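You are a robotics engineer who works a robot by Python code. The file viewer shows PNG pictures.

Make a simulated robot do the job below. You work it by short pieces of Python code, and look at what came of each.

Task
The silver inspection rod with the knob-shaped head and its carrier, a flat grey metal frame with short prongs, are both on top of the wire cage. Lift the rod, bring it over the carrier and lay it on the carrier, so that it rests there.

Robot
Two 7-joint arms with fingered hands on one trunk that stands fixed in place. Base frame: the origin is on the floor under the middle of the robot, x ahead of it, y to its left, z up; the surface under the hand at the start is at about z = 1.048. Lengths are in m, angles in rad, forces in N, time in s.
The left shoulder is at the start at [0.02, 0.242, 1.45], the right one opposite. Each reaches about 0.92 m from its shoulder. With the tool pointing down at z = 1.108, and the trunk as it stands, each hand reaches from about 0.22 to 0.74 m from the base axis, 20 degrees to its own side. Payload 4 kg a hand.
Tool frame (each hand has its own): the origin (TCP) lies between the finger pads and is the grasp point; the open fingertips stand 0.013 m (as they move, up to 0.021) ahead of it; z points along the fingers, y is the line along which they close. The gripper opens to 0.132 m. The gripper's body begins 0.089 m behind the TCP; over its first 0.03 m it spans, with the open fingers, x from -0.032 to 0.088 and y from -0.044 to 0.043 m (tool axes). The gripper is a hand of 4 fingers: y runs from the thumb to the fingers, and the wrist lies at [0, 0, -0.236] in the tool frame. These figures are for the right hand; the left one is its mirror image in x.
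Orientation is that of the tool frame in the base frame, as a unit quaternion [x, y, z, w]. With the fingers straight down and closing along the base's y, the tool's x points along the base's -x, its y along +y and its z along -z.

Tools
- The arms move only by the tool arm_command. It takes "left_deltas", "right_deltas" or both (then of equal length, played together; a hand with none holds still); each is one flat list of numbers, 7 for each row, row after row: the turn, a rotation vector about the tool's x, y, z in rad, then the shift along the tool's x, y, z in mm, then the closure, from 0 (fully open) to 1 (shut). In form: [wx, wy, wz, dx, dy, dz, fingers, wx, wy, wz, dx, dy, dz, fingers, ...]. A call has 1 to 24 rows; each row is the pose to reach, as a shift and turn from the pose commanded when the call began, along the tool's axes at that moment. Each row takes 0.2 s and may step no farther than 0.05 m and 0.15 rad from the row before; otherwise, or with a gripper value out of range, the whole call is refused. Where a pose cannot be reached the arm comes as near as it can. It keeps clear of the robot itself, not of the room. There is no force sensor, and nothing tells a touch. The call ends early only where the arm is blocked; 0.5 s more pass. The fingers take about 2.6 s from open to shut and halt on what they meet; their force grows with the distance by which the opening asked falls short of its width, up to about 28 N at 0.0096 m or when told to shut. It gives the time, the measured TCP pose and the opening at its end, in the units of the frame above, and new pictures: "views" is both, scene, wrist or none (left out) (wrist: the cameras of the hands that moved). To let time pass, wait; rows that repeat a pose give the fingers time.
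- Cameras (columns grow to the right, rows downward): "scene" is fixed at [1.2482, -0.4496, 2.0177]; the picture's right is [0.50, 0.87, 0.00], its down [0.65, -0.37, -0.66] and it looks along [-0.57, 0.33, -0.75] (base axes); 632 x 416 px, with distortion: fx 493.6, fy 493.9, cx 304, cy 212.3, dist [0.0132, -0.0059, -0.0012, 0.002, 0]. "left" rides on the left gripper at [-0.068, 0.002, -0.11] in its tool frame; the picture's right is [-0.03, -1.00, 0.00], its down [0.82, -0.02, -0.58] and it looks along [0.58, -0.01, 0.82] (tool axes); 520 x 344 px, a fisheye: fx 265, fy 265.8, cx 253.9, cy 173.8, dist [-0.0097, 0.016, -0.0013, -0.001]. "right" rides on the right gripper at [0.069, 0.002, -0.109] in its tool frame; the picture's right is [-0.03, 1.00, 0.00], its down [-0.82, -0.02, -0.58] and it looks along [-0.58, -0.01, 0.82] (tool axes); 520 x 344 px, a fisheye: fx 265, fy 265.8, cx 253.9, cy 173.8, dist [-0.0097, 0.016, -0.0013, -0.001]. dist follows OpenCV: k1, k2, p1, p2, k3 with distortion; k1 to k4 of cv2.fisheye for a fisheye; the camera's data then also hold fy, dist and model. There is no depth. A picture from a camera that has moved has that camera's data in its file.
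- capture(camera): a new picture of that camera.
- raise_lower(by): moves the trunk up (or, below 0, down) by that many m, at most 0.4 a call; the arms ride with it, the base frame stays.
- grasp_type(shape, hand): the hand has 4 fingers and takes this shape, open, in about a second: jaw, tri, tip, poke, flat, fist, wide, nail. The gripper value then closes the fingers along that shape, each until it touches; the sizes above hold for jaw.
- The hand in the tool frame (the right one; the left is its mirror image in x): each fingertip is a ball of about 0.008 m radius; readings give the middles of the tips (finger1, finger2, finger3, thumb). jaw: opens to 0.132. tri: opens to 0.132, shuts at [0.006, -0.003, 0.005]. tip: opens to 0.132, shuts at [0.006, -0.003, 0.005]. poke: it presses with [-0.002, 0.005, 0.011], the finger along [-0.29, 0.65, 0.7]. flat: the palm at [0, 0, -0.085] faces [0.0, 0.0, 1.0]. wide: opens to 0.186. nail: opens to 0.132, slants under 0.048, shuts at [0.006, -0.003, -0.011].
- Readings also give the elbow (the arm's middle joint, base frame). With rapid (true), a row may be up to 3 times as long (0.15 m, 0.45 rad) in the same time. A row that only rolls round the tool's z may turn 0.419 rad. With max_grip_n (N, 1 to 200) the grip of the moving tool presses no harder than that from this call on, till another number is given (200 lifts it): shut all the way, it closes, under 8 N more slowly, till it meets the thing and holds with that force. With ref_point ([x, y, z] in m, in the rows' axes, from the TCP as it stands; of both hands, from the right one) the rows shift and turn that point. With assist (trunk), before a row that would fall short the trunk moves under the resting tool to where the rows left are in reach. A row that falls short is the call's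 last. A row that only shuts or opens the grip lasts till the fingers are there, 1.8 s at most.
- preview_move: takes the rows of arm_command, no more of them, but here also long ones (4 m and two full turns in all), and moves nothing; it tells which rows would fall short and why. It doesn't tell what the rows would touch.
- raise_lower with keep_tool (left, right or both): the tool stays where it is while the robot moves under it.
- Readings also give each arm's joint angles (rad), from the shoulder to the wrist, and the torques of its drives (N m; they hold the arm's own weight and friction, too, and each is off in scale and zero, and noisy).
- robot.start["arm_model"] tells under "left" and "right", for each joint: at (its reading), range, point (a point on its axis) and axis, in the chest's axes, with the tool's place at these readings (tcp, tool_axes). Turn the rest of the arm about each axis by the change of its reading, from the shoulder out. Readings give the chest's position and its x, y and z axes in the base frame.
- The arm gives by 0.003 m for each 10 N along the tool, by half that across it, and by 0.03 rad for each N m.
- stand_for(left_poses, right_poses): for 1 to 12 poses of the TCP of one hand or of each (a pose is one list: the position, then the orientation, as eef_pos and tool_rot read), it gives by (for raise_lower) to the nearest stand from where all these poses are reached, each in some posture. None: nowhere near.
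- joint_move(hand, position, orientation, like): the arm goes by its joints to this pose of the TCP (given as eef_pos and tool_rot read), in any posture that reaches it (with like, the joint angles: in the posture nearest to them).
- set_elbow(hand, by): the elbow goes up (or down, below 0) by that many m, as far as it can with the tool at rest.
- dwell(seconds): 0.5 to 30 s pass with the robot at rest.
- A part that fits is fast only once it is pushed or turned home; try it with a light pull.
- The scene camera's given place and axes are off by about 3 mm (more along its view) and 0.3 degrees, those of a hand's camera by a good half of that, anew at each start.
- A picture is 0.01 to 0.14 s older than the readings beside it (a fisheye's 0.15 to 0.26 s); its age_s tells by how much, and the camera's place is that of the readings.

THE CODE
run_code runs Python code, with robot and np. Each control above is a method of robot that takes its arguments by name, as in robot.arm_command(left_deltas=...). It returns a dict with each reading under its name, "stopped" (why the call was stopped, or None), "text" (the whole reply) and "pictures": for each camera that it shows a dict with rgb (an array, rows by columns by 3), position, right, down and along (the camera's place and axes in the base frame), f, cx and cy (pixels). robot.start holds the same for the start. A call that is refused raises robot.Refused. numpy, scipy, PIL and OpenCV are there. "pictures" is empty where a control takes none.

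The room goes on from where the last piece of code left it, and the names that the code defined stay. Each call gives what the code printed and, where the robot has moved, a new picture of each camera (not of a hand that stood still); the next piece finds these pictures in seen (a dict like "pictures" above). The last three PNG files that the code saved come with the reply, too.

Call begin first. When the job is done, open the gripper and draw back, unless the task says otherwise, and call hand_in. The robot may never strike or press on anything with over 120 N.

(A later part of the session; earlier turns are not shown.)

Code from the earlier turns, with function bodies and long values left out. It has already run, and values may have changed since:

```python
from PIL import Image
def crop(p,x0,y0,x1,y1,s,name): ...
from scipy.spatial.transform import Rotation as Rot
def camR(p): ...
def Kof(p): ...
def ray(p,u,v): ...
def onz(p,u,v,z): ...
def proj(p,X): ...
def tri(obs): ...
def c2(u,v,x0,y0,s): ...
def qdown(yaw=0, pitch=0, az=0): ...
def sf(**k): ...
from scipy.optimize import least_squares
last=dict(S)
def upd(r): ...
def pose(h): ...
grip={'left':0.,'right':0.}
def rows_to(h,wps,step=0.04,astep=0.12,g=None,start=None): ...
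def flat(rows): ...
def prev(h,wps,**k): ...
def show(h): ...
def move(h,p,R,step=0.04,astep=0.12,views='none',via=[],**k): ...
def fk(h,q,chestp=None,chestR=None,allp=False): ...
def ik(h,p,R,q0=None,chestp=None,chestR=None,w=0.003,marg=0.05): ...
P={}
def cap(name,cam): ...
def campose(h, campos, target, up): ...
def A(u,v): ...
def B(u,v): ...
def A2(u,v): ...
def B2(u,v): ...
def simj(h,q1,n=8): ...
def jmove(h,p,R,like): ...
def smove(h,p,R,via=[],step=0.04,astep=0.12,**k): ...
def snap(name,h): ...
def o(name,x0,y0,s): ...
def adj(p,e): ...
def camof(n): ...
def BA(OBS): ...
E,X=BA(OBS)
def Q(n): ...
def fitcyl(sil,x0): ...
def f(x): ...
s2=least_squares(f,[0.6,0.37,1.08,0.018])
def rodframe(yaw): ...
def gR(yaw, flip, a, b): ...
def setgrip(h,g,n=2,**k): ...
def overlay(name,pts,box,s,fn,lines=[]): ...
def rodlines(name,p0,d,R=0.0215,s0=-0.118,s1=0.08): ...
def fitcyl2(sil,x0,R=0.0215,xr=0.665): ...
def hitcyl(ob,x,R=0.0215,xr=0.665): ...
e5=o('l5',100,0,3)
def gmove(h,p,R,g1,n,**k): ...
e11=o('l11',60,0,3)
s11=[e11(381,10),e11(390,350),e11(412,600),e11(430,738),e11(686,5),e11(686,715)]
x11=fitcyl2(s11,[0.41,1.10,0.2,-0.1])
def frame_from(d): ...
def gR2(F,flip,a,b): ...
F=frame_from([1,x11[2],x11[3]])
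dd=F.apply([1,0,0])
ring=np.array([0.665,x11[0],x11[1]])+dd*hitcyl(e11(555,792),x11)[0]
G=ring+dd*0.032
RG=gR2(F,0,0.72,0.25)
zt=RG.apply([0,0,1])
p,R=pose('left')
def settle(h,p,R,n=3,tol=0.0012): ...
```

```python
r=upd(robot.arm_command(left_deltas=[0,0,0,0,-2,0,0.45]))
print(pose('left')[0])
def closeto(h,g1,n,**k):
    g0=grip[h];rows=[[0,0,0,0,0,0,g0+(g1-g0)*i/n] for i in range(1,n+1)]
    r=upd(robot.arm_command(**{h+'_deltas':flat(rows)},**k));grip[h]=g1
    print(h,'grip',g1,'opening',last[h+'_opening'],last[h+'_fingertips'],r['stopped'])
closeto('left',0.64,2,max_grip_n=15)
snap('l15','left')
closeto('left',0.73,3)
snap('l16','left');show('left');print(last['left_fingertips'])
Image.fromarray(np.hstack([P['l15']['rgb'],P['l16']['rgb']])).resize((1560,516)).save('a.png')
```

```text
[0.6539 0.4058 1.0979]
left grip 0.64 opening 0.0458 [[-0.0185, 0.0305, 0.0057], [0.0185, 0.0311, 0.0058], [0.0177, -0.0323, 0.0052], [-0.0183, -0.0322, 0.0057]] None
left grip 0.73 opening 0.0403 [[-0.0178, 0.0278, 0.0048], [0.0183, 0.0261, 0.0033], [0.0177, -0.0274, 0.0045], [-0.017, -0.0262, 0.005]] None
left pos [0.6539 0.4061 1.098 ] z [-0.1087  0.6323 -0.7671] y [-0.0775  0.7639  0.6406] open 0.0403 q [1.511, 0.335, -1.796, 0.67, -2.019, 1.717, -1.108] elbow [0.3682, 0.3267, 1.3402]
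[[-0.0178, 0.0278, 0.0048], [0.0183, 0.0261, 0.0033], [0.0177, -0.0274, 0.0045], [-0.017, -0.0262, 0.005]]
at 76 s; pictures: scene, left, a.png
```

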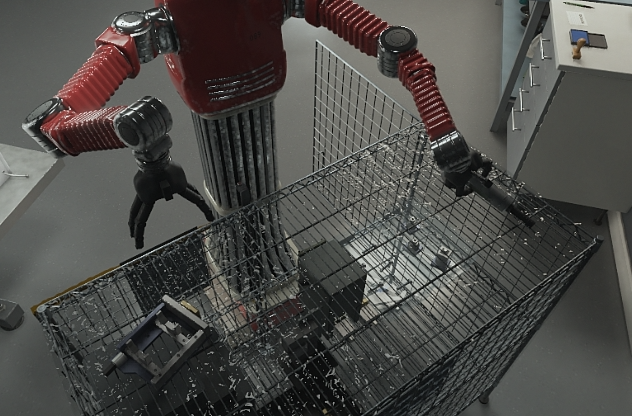

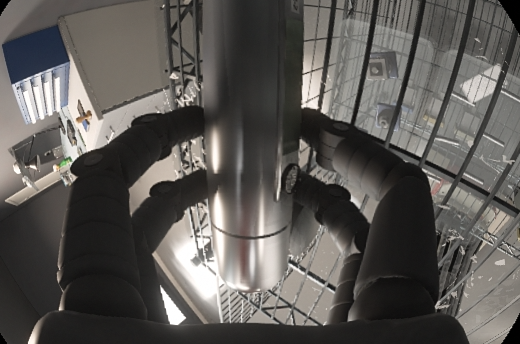

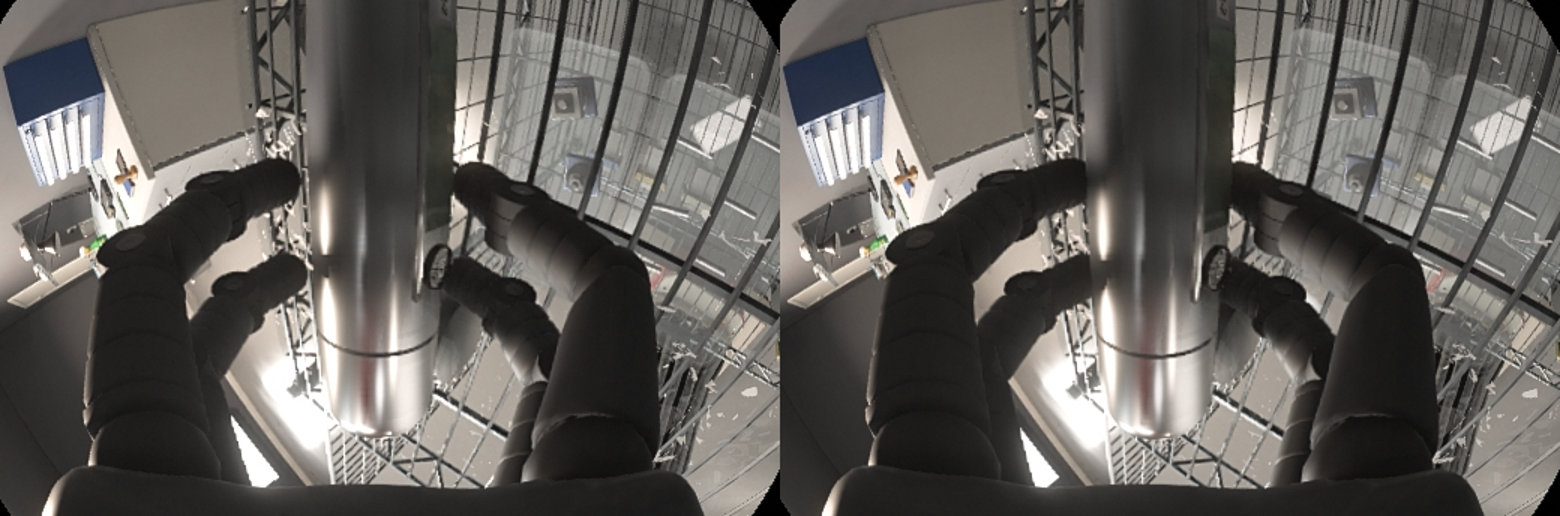

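```python
p,R=pose('left')
tq0=np.array(last['left_joint torques'])
smove('left',p+[0,0,0.015],R,step=0.004)
snap('l17','left');show('left');print(last['left_fingertips'],tq0,last['left_joint torques'])
upd(robot.dwell(seconds=2));cap('l18','left');print(last['left_opening'])
Image.fromarray(np.hstack([P[k]['rgb'][:,130:390] for k in ['l16','l17','l18']])).resize((1560,688)).save('a.png')
```

```text
move left err mm [ 0.4 -2.  -0.7] rad 0.005 stopped None
left pos [0.6543 0.4044 1.1121] z [-0.1122  0.63   -0.7684] y [-0.0762  0.7656  0.6388] open 0.0403 q [1.534, 0.335, -1.794, 0.674, -2.014, 1.738, -1.121] elbow [0.3672, 0.3322, 1.347]
[[-0.0178, 0.0278, 0.0048], [0.0183, 0.0261, 0.0033], [0.0177, -0.0274, 0.0045], [-0.017, -0.0262, 0.005]] [17.7  -1.72  6.21 -1.67 -0.76  0.81 -0.53] [18.45, -2.75, 6.65, -1.93, -0.87, 0.99, -0.48]
0.0403
at 80 s; pictures: scene, left, a.png
```

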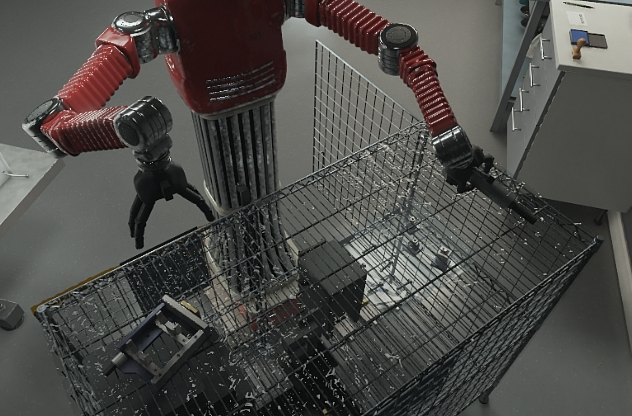

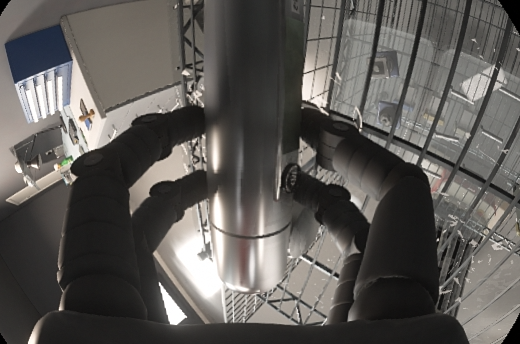

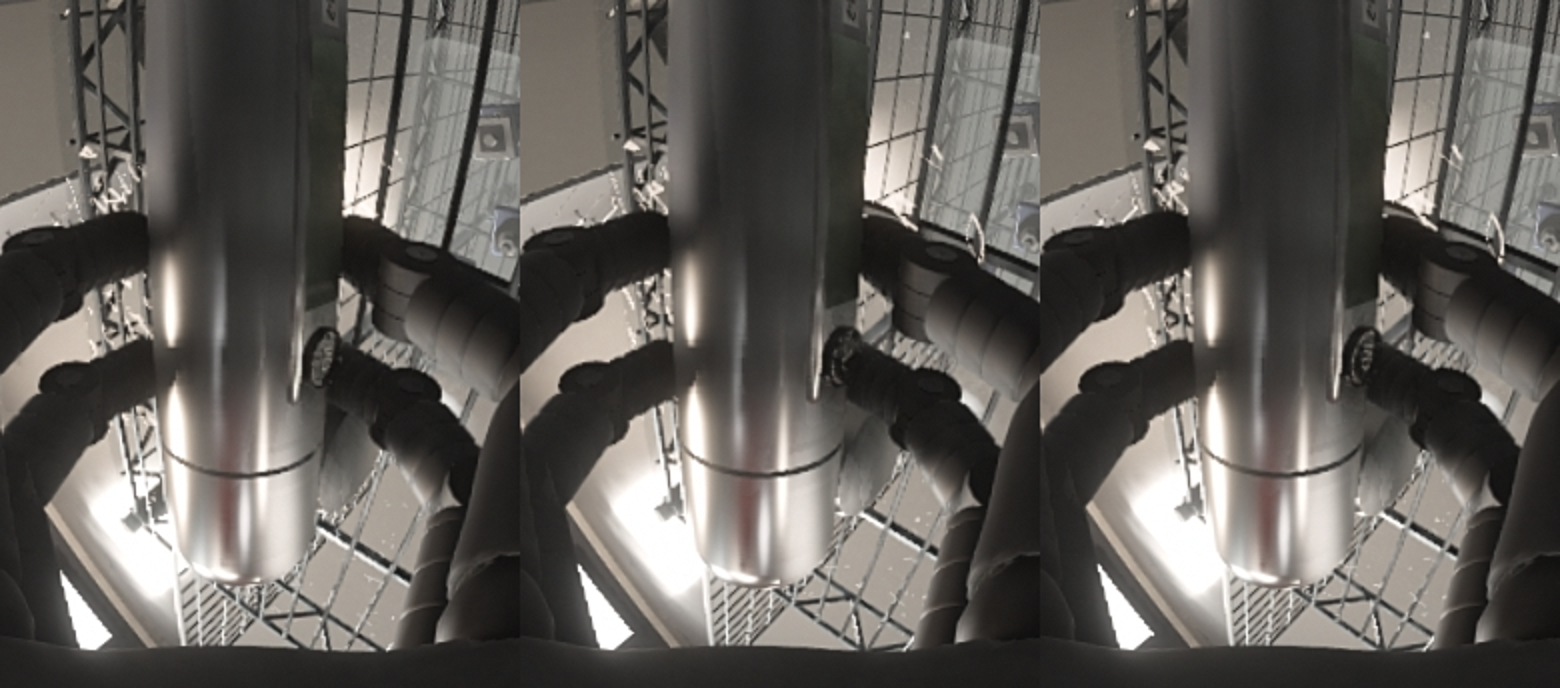

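```python
overlay('l18',[],(160,0,360,320),4,'a.png')
e13=o('l13',60,0,3);e14=o('l14',60,0,3);e12=o('l12',60,0,3)
print('button roll',hitcyl(e13(664,376),x11,R=0.0245),hitcyl(e14(707,533),x11,R=0.0245))
Xb,res=tri([(Q(n),u,v) for n,u,v in [e13(664,376),e14(707,533),e12(667,378)]]);print(F.inv().apply(Xb-ring),res)
for psi in [-0.3,-0.5,-0.8]:
    F2=frame_from([np.cos(psi),np.sin(psi),-0.03]);G2=np.array([0.58,0.03,1.08])
    q,e=ik('left',G2,gR2(F2,0,-0.62,0.25));print('L',psi,q,round(e,4))
    q,e=ik('right',G2+[0.02,0,-0.01],gR(psi,1,0.12,0.13),q0=[1.4,0.857,-1.267,1.066,-1.752,1.667,-0.4]);print('R',psi,q,round(e,4))
```

```text
button roll (np.float64(-0.0185), np.float64(90.9)) (np.float64(-0.0192), np.float64(103.2))
[ 0.0261 -0.0254 -0.001 ] [array([ 1.7, -0.9]), array([-2.4,  0.9]), array([-0. ,  0.3])]
L -0.3 [ 1.1938  0.5149 -1.2502  1.3991 -1.4901  1.1314 -1.0464] 0.0001
R -0.3 [ 1.3462  0.1154 -1.3899  1.1734 -1.9404  1.4719 -0.2381] 0.0
L -0.5 [ 1.2005  0.4431 -1.2112  1.2472 -1.4069  1.272  -1.318 ] 0.0001
R -0.5 [ 1.344   0.099  -1.3877  1.1681 -1.9739  1.4981 -0.029 ] 0.0
L -0.8 [ 1.2407  0.3036 -1.1842  0.9739 -1.3529  1.4969 -1.6935] 0.0
R -0.8 [ 1.341   0.0659 -1.3808  1.1402 -2.0158  1.5447  0.2706] 0.0
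at 80 s; pictures: a.png
```

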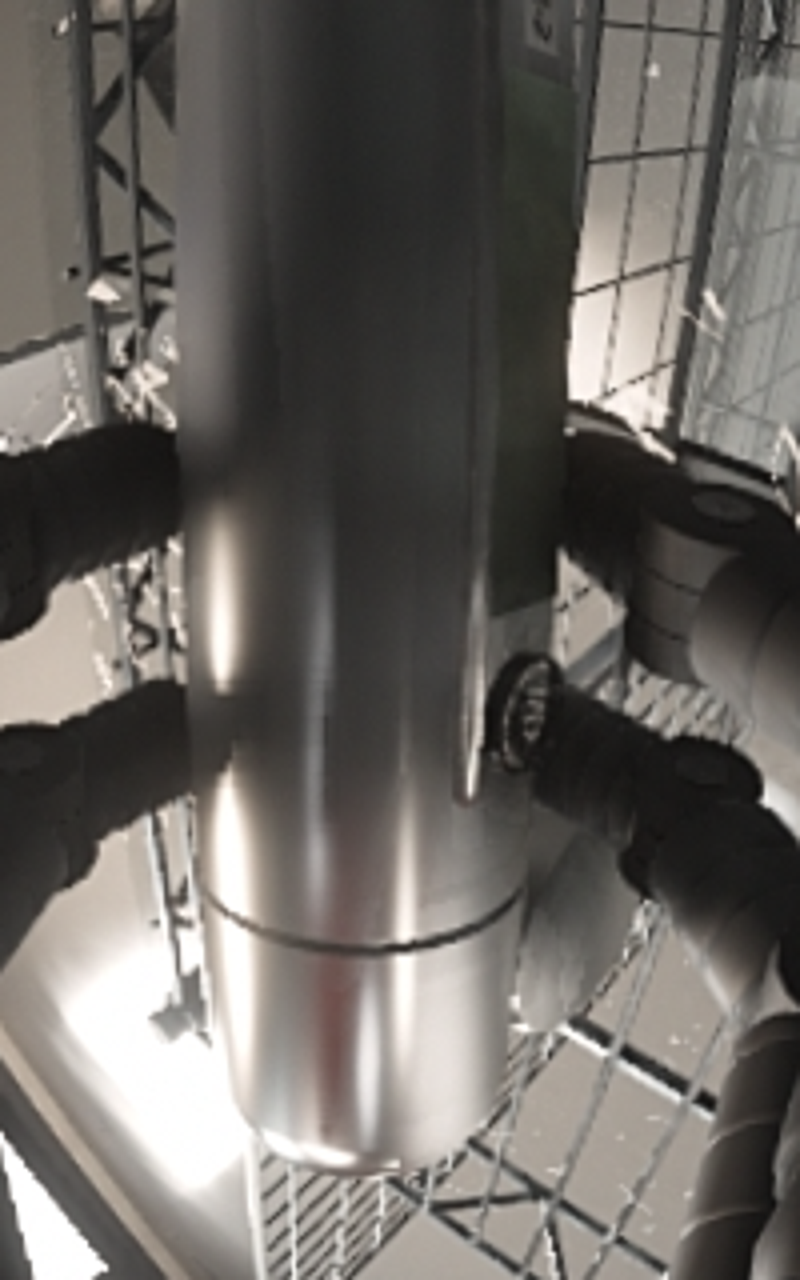

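```python
p,R=pose('left')
overlay('l18',[p+R.apply(t) for t in last['left_fingertips']],(40,80,480,344),3,'a.png')
def onplane(name,u,v,xt,p,R):
    q=Q(name);o_=R.inv().apply(q['position']-p);d=R.inv().apply(ray(q,u,v));return o_+d*(xt-o_[0])/d[0]
```

```text
at 80 s; pictures: a.png
```

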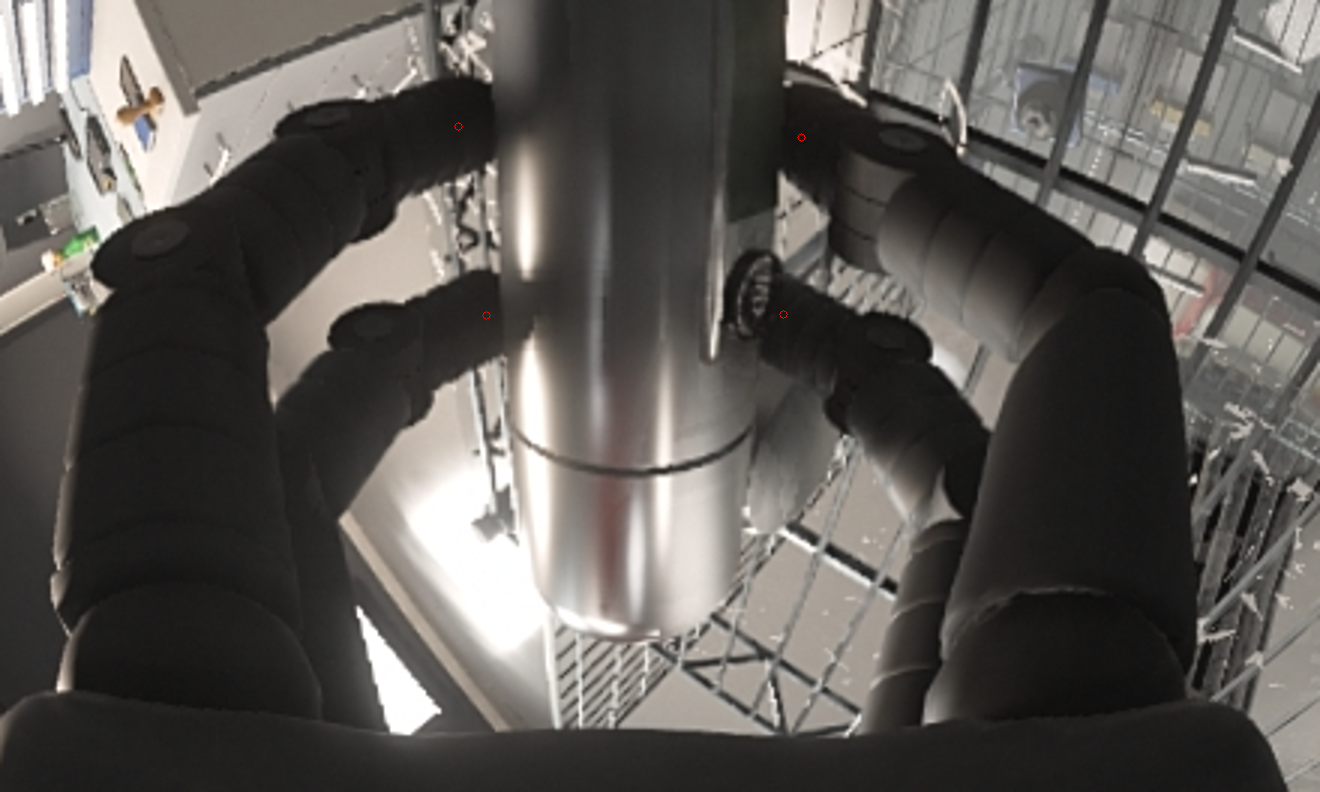

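```python
g=o('l18',40,80,3)
for nm,uv,xt in [('distalL',(322,120),-0.027),('midL',(160,238),-0.028),('distalR',(900,140),-0.027),('distalL2',(370,323),0.009)]:
    print(nm,onplane(*g(*uv),xt,p,R))
def fit_in_hand(sil,ringob,p,R,Rr=0.0215):
    def line(x): 
        d=np.array([1,x[2],x[3]]);d/=np.linalg.norm(d);return p+R.apply([0,x[0],x[1]]),R.apply(d)
    def f(x):
        a_,d=line(x);r=[]
        for n,u,v in sil:
            q=Q(n);w=np.cross(ray(q,u,v),d);r.append(abs((q['position']-a_)@w)/np.linalg.norm(w)-Rr)
        return np.array(r)*1000
    s=least_squares(f,[0,0,0,0]);print('in hand y,z,dy,dz',s.x,s.fun.round(1));return s.x,line(s.x)
h=o('l18',160,0,4)
xh,ln=fit_in_hand([h(178,10),h(179,380),h(187,640),h(199,880),h(588,10),h(524,885)],None,p,R)
smove('left',p+[-0.015,-0.01,0.06],R,step=0.012)
```

```text
distalL [-0.027   0.0429 -0.013 ]
midL [-0.028   0.0509 -0.0447]
distalR [-0.027  -0.0347 -0.0161]
distalL2 [ 0.009   0.0421 -0.0117]
in hand y,z,dy,dz [-0.0005 -0.0016 -0.0002 -0.1903] [ 0.1 -0.2 -0.1  0.2 -0.  -0. ]
move left err mm [ 0.9  1.  -0.7] rad 0.0 stopped None
at 81 s; pictures: scene, left
```

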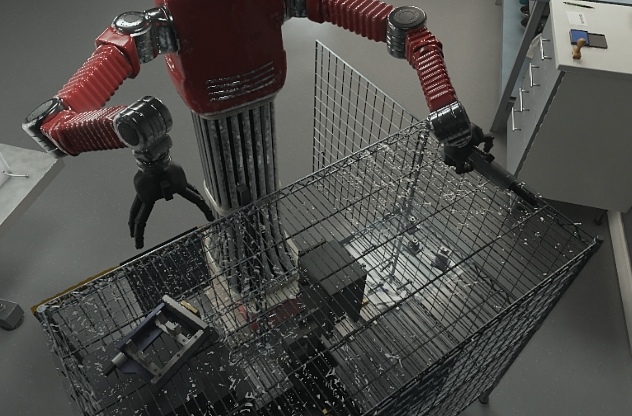

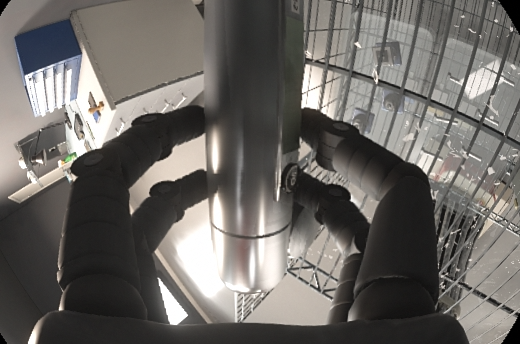

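```python
psi=-0.4
F1=frame_from([np.cos(0),np.sin(0),-0.1]);F2=frame_from([np.cos(psi),np.sin(psi),-0.08])
G2=np.array([0.57,0.05,1.080]);RS=gR2(F2,0,-0.62,0.25)
smove('left',[0.60,0.26,1.18],gR2(F1,0,0.1,0.25),step=0.02,astep=0.06)
smove('left',G2+[0,0,0.07],RS,step=0.02,astep=0.06)
snap('l19','left');show('left')
cap('s7','scene');crop(P['s7'],290,140,450,290,6,'a.png')
Image.fromarray(np.hstack([P[k]['rgb'][:,130:390] for k in ['l18','l19']])).resize((1040,688)).save('b.png')
```

```text
move left err mm [-1.  -0.7  0.5] rad 0.006 stopped None
move left err mm [-0.4 -1.2 -0.9] rad 0.01 stopped None
left pos [0.5696 0.0485 1.1489] z [-0.0486 -0.5922 -0.8043] y [ 0.2781  0.7654 -0.5804] open 0.039 q [1.307, 0.539, -1.23, 1.393, -1.353, 1.304, -1.107] elbow [0.3312, 0.3979, 1.298]
at 88 s; pictures: scene, left, a.png, b.png
```

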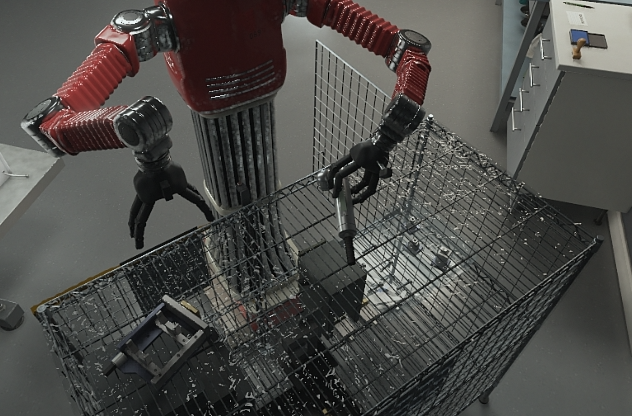

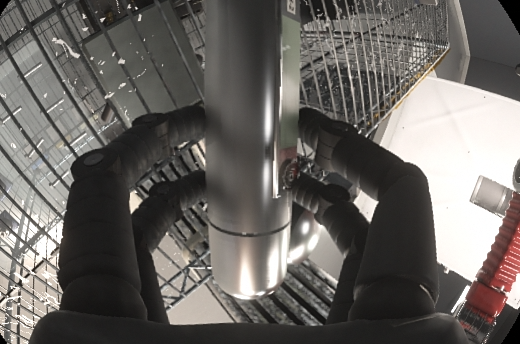

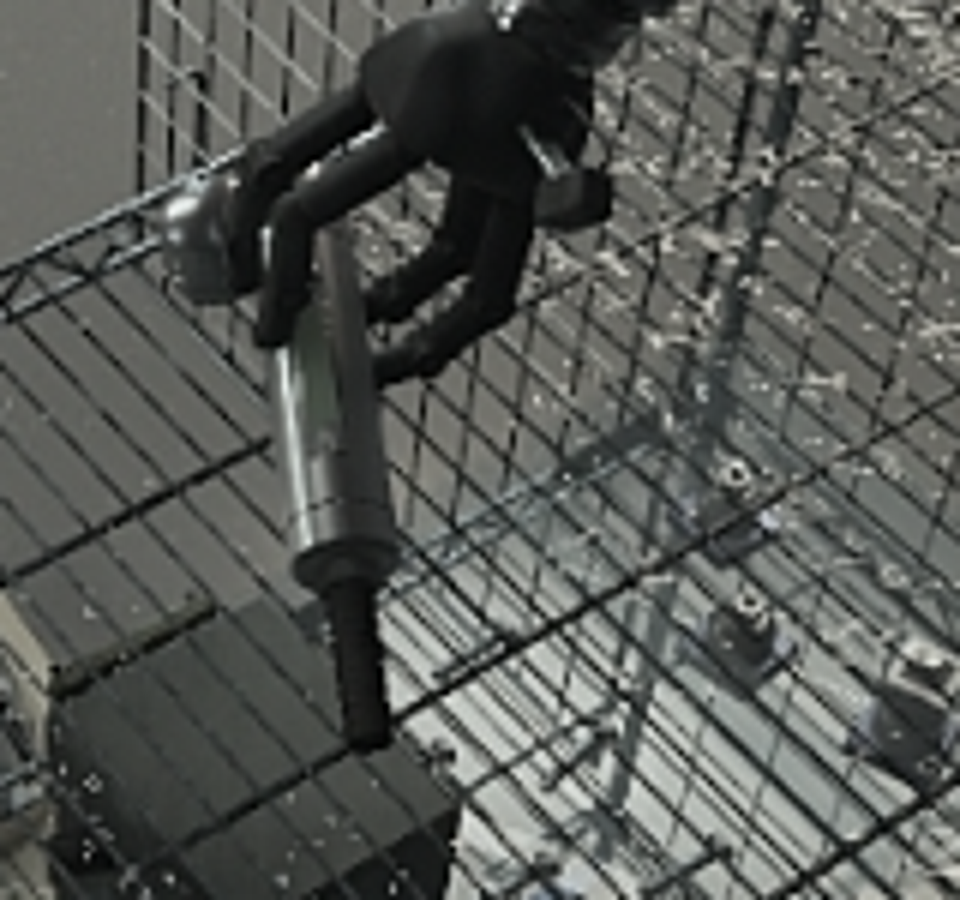

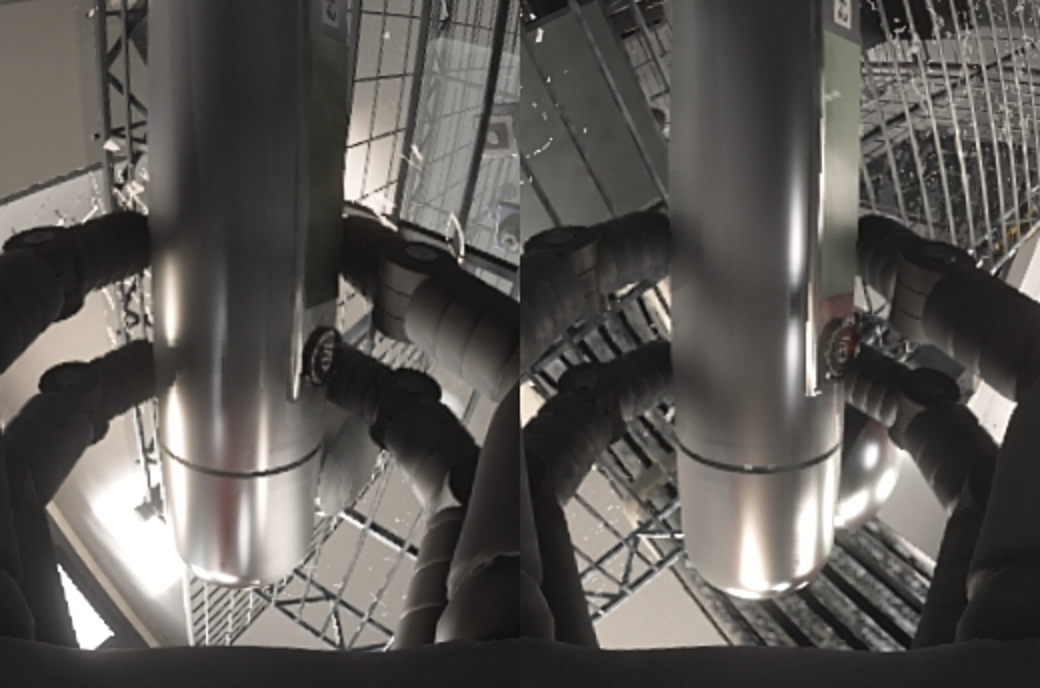

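```python
p,R=pose('left')
overlay('l19',[],(160,0,360,320),4,'a.png')
```

```text
at 88 s; pictures: a.png
```

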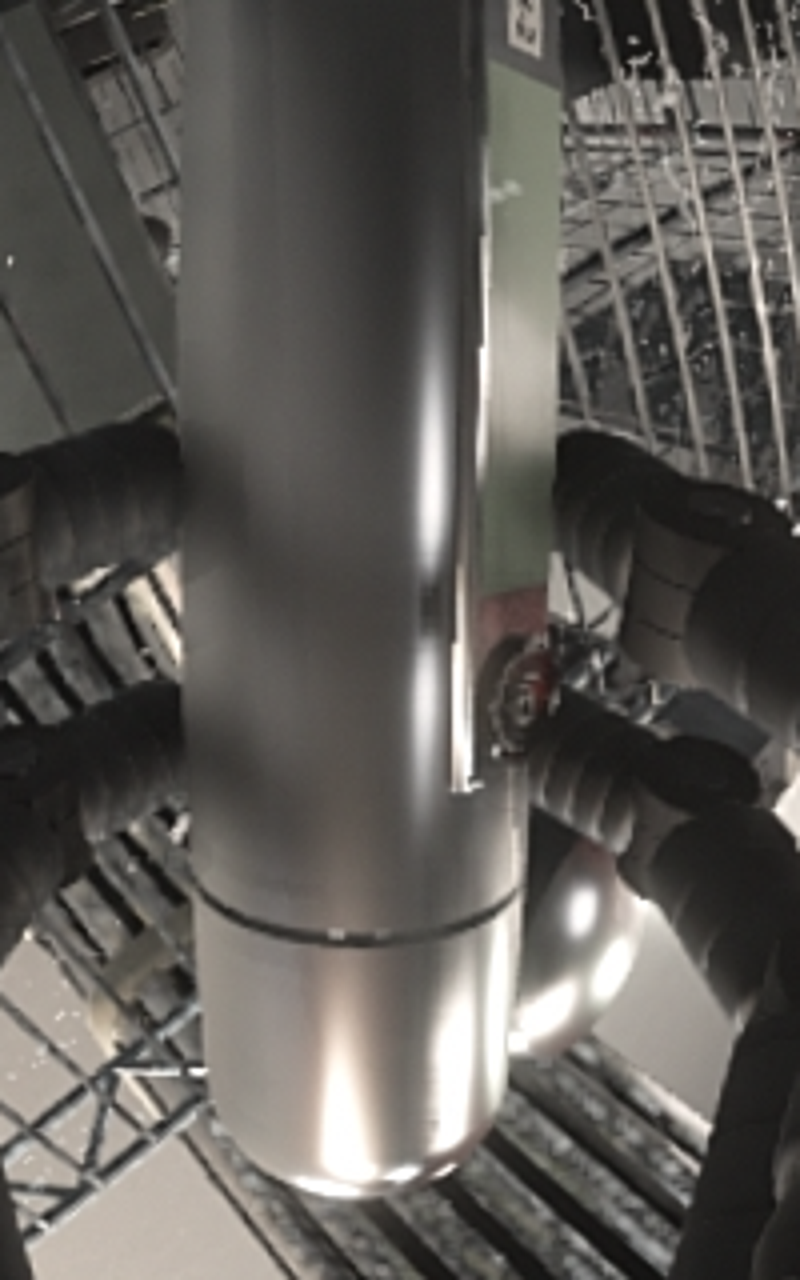

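```python
x_5=[0.4141,1.0705,0.099,0]
sr=hitcyl(e5(455,818),x_5)[0];F0=frame_from([1,0.099,0]);O0=np.array([0.665,0.4141,1.0705])+F0.apply([sr,0,0])
M={k:F0.inv().apply(X[k]-O0) for k in ['lab','btn','k1','k2','k3','k4']}
M['tail']=np.array([F0.inv().apply(np.array([0.8375,0.4329,1.07])-O0)[0],0,0])
print(sr,O0,M,'knob',F0.inv().apply(s2.x[:3]-O0),'ends',F0.inv().apply(np.array([[0.7591,0.4233,1.07],[0.562,0.404,1.07]])-O0))
RR_=0.0215
def fitrod(sil,pts,ringobs,O,Fr,tailsil=[]):
    def un(x): return O+x[:3],Fr*Rot.from_rotvec(x[3:])
    def f(x):
        o_,Fx=un(x);d=Fx.apply([1,0,0]);r=[]
        for S_,Rr in [(sil,RR_),(tailsil,0.0095)]:
          for n,u,v in S_:
            q=Q(n);w=np.cross(ray(q,u,v),d);r.append((abs((q['position']-o_)@w)/np.linalg.norm(w)-Rr)*q['f']/np.linalg.norm(q['position']-o_))
        for k,(n,u,v) in pts: r+=list(proj(Q(n),o_+Fx.apply(M[k]))[0]-[u,v])
        for n,u,v in ringobs:
            q=Q(n);w=ray(q,u,v);t=((o_-q['position'])@d)/(w@d) 
            th=np.linspace(0,2*np.pi,720);c=o_+Fx.apply(np.c_[0*th,RR_*np.cos(th),RR_*np.sin(th)])
            vis=((c-o_)*(q['position']-c)).sum(1)>0
            uv=proj(q,c[vis]);i=np.argmin(np.linalg.norm(uv-[u,v],axis=1));i=min(max(i,1),len(uv)-2);tg=uv[i+1]-uv[i-1];tg/=np.linalg.norm(tg)
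            dv=uv[i]-[u,v];r.append(dv[0]*tg[1]-dv[1]*tg[0])
        return np.array(r)
    s=least_squares(f,np.zeros(6),x_scale=[1e-3]*3+[1e-2]*3,diff_step=None);o_,Fx=un(s.x)
    e=Fx.as_euler('ZYX');print('ring',o_,'yaw,pitch(tail down +),roll',e,'res',s.fun.round(1));return o_,Fx
h=o('l19',160,0,4);g7=o('s7',290,140,6)
Or,Fr=fitrod([h(182,60),h(180,380),h(186,650),h(194,880),h(525,885),h(509,1070),h(210,1080),g7(293,540),g7(396,535)],
 [('k1',h(490,60)),('k2',h(557,92)),('k3',h(481,601)),('k4',h(545,585)),('tail',g7(368,732))],[h(370,940),h(260,921),h(470,917)],p-F2.apply([0.032,0,0]),F2*Rot.from_rotvec([0.25,0,0]))
print('in hand',R.inv().apply(Or+Fr.apply([0.032,0,0])-p),R.inv().apply(Fr.apply([1,0,0])))
```

```text
-0.0532 [0.6121 0.4089 1.0705] {'lab': array([ 0.1039, -0.0001,  0.0215]), 'btn': array([0.028 , 0.0001, 0.0226]), 'k1': array([0.0957, 0.0068, 0.0218]), 'k2': array([ 0.0957, -0.0069,  0.0218]), 'k3': array([0.0392, 0.0066, 0.0216]), 'k4': array([ 0.0397, -0.0066,  0.0221]), 'tail': array([0.2267, 0.    , 0.    ])} knob [-0.0207 -0.0369  0.0116] ends [[ 0.1477 -0.0001 -0.0005]
 [-0.0503  0.0001 -0.0005]]
ring [0.5402 0.0604 1.1493] yaw,pitch(tail down +),roll [-0.4284  0.1355  0.2508] res [ 0.7  0.2  0.2  1.   1.3  1.3  0.8 -0.9 -0.5 -0.   0.2  0.2  0.  -0.5
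 -0.2  0.3 -1.5  1.5  2.1 -0.3 -1.  -1.2]
in hand [0.0007 0.0011 0.0039] [-0.9511  0.014   0.3087]
at 88 s; pictures: none, as the robot has not moved
```

```python
p,R=pose('left');Hr=(R.inv()*Fr,R.inv().apply(Or-p))
def hand_for(O,Fw,Hr):
    Rw=Fw*Hr[0].inv();return O-Rw.apply(Hr[1]),Rw
ZS=1.049
def lowpts(O,Fw):
    th=np.linspace(0,2*np.pi,90)
    kn=O+Fw.apply(np.c_[-0.02+0.0187*np.cos(th),-0.037+0.0187*np.sin(th),0*th-0.0215])
    c=lambda s,r:(O+Fw.apply(np.c_[0*th+s,r*np.cos(th),r*np.sin(th)]))[:,2].min()
    return np.array([kn[:,2].min(),c(-0.045,RR_),c(0.1477,RR_),c(0.2267,0.0095)])
from scipy.optimize import fsolve
def setdown(roll,yaw,xy):
    def f(x):
        l=lowpts(np.r_[xy,x[0]],Rot.from_euler('ZYX',[yaw,x[1],roll]));return [l[0]-ZS,l[2]-ZS]
    z,pt=fsolve(f,[1.08,0.07]);return np.r_[xy,z],Rot.from_euler('ZYX',[yaw,pt,roll])
for roll in [0.25,0.2,0.15,0.1]:
    O,Fw=setdown(roll,-0.43,Or[:2]);ph,Rh=hand_for(O,Fw,Hr)
    tips=ph+Rh.apply(last['left_fingertips']);kn=ph+Rh.apply([[0.018,0.042,-0.012],[-0.018,0.042,-0.012]])
    print(roll,O,Fw.as_euler('ZYX'),'tip clearance',tips[:,2]-0.008-ZS,'knuckle',kn[:,2]-0.011-ZS)
```

```text
0.25 [0.5402 0.0604 1.0821] [-0.43    0.0794  0.25  ] tip clearance [0.0097 0.0053 0.035  0.0409] knuckle [0.0052 0.0117]
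0.2 [0.5402 0.0604 1.08  ] [-0.43    0.0645  0.2   ] tip clearance [0.0071 0.0025 0.0343 0.0405] knuckle [0.0012 0.008 ]
0.15 [0.5402 0.0604 1.0777] [-0.43    0.0491  0.15  ] tip clearance [ 0.0044 -0.0004  0.0335  0.0399] knuckle [-0.0028  0.0042]
0.1 [0.5402 0.0604 1.0754] [-0.43    0.0331  0.1   ] tip clearance [ 0.0017 -0.0032  0.0326  0.0392] knuckle [-0.0068  0.0004]
at 88 s; pictures: none, as the robot has not moved
```

```python
O,Fw=setdown(0.24,-0.43,Or[:2]);ph,Rh=hand_for(O,Fw,Hr)
smove('left',ph+[0,0,0.015],Rh,step=0.012)
smove('left',ph+[0,0,0.0],Rh,step=0.004)
snap('l20','left');show('left');print(ph,last['left_joint torques'])
Image.fromarray(np.hstack([P[k]['rgb'][:,130:390] for k in ['l19','l20']])).resize((1040,688)).save('b.png')
```

```text
move left err mm [-0.1  0.1  1.7] rad 0.003 stopped None
move left err mm [ 0.2  2.2 -0.5] rad 0.004 stopped None
left pos [0.5698 0.0499 1.0808] z [-0.0095 -0.6186 -0.7857] y [ 0.3103  0.7451 -0.5904] open 0.0394 q [1.185, 0.555, -1.244, 1.395, -1.41, 1.171, -1.206] elbow [0.3177, 0.4029, 1.2639]
[0.5696 0.0485 1.0831] [15.1, -1.0, 13.03, 1.49, 0.5, -0.74, -0.54]
at 91 s; pictures: scene, left, b.png
```

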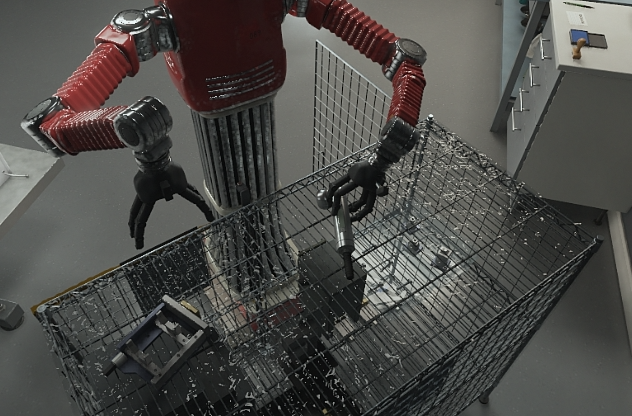

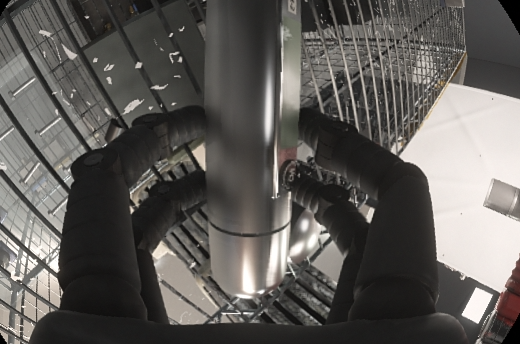

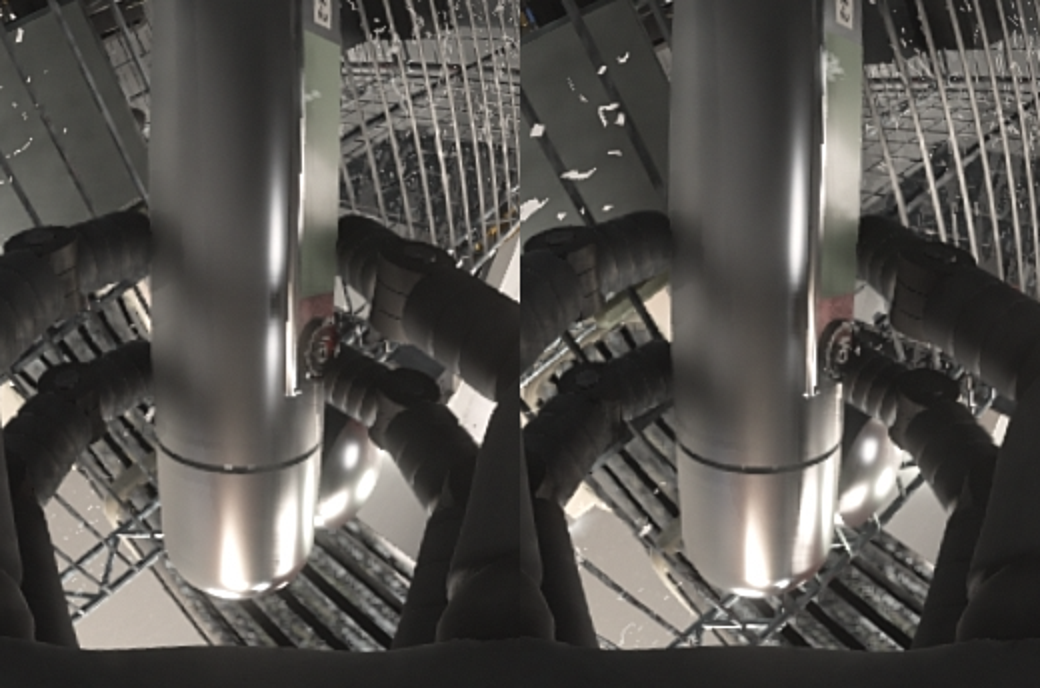

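```python
p,R=pose('left')
gmove('left',p+[0.001,0.002,0.008],R,0.53,12)
snap('l21','left')
cap('s8','scene');crop(P['s8'],290,140,450,290,6,'a.png')
```

```text
gmove left [0.5699 0.0519 1.0899] opening 0.0613 [[-0.018, 0.039, 0.0049], [0.0183, 0.0378, 0.0049], [0.018, -0.0393, 0.0035], [-0.0175, -0.0383, 0.0053]] None
at 94 s; pictures: scene, left, a.png
```

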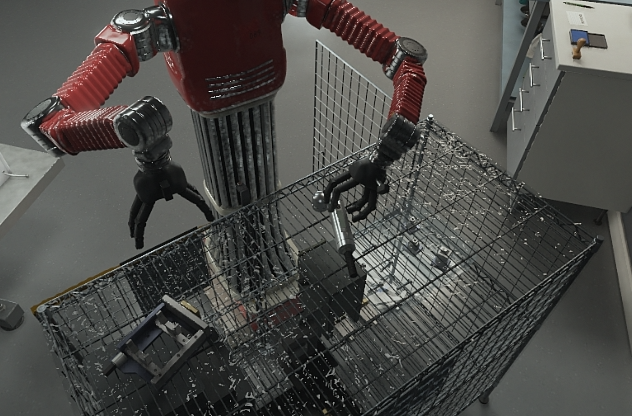

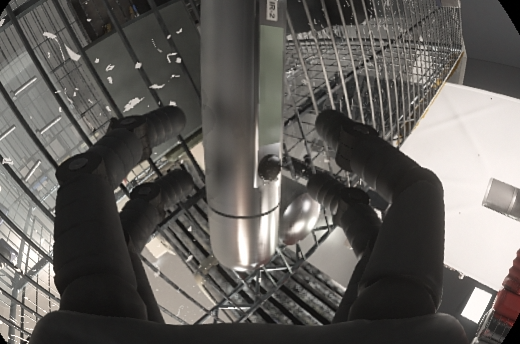

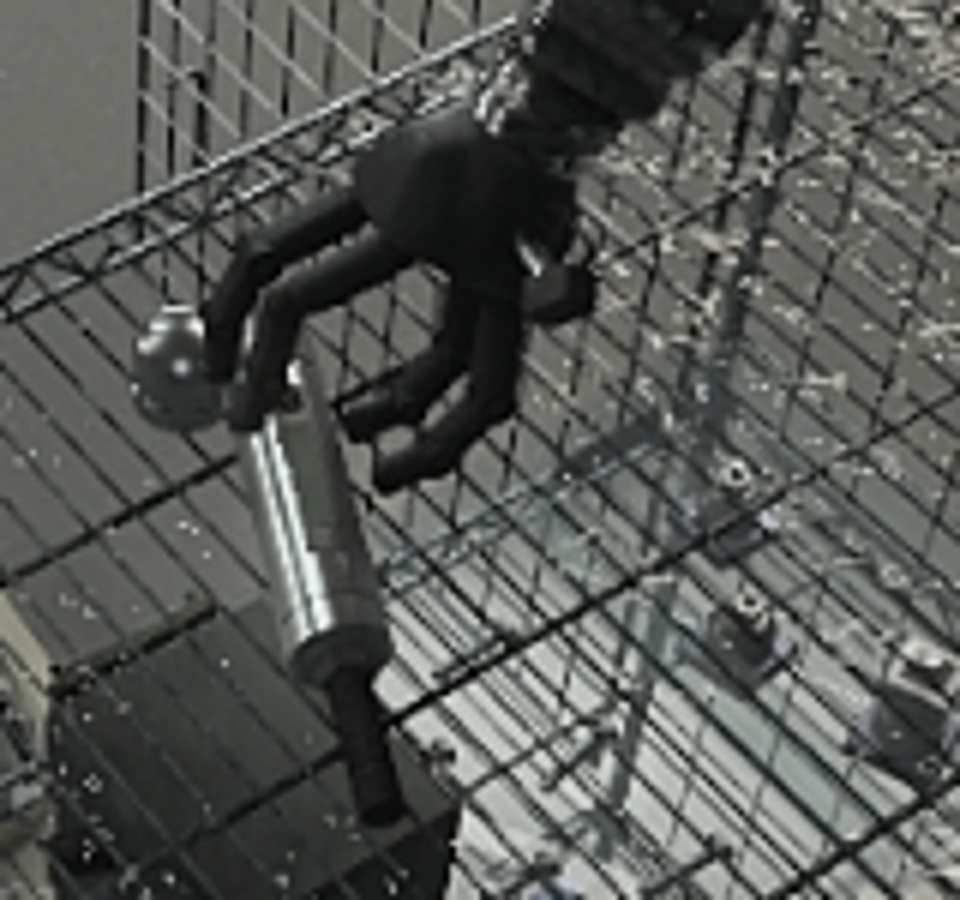

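```python
p,R=pose('left')
smove('left',p-R.apply([0,0,0.05])+[0,0,0.01],R,step=0.012)
smove('left',[0.50,0.34,1.27],qdown(0,0.1,0.0),via=[(p-R.apply([0,0,0.09])+[0,0,0.05],R)])
show('left')
setgrip('right',0.4,1)
smove('right',[0.56,-0.25,1.26],qdown(1.5,0.1,0))
smove('right',[0.57,0.04,1.18],gR(-0.38,1,0.12,0.13))
snap('r6','right');show('right')
cap('s9','scene');crop(P['s9'],290,140,450,290,6,'a.png')
overlay('r6',[],(110,0,410,300),4,'b.png')
```

```text
move left err mm [1.4 0.8 1.3] rad 0.0 stopped None
move left err mm [-3.2  1.7 -4.7] rad 0.006 stopped None
left pos [0.4968 0.3417 1.2653] z [ 0.0999 -0.0017 -0.995 ] y [-0.0059  1.     -0.0023] open 0.0614 q [1.621, 1.031, -1.267, 1.772, -1.546, 1.826, -0.829] elbow [0.2283, 0.5301, 1.3948]
right grip 0.4 opening 0.0782 [[0.0178, 0.0467, 0.0047], [-0.0181, 0.0472, 0.005], [-0.0185, -0.0473, 0.0046], [0.0176, -0.0481, 0.0045]] None
move right err mm [ 0.6 -1.4  0.2] rad 0.005 stopped None
move right err mm [ 1.1  0.1 -0.8] rad 0.002 stopped None
right pos [0.5719 0.0395 1.1785] z [ 0.1626  0.0638 -0.9846] y [-0.3646 -0.9234 -0.12  ] open 0.0779 q [1.557, 0.141, -1.438, 1.312, -1.749, 1.566, -0.026] elbow [0.3773, -0.262, 1.3747]
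at 106 s; pictures: scene, right, left, a.png, b.png
```

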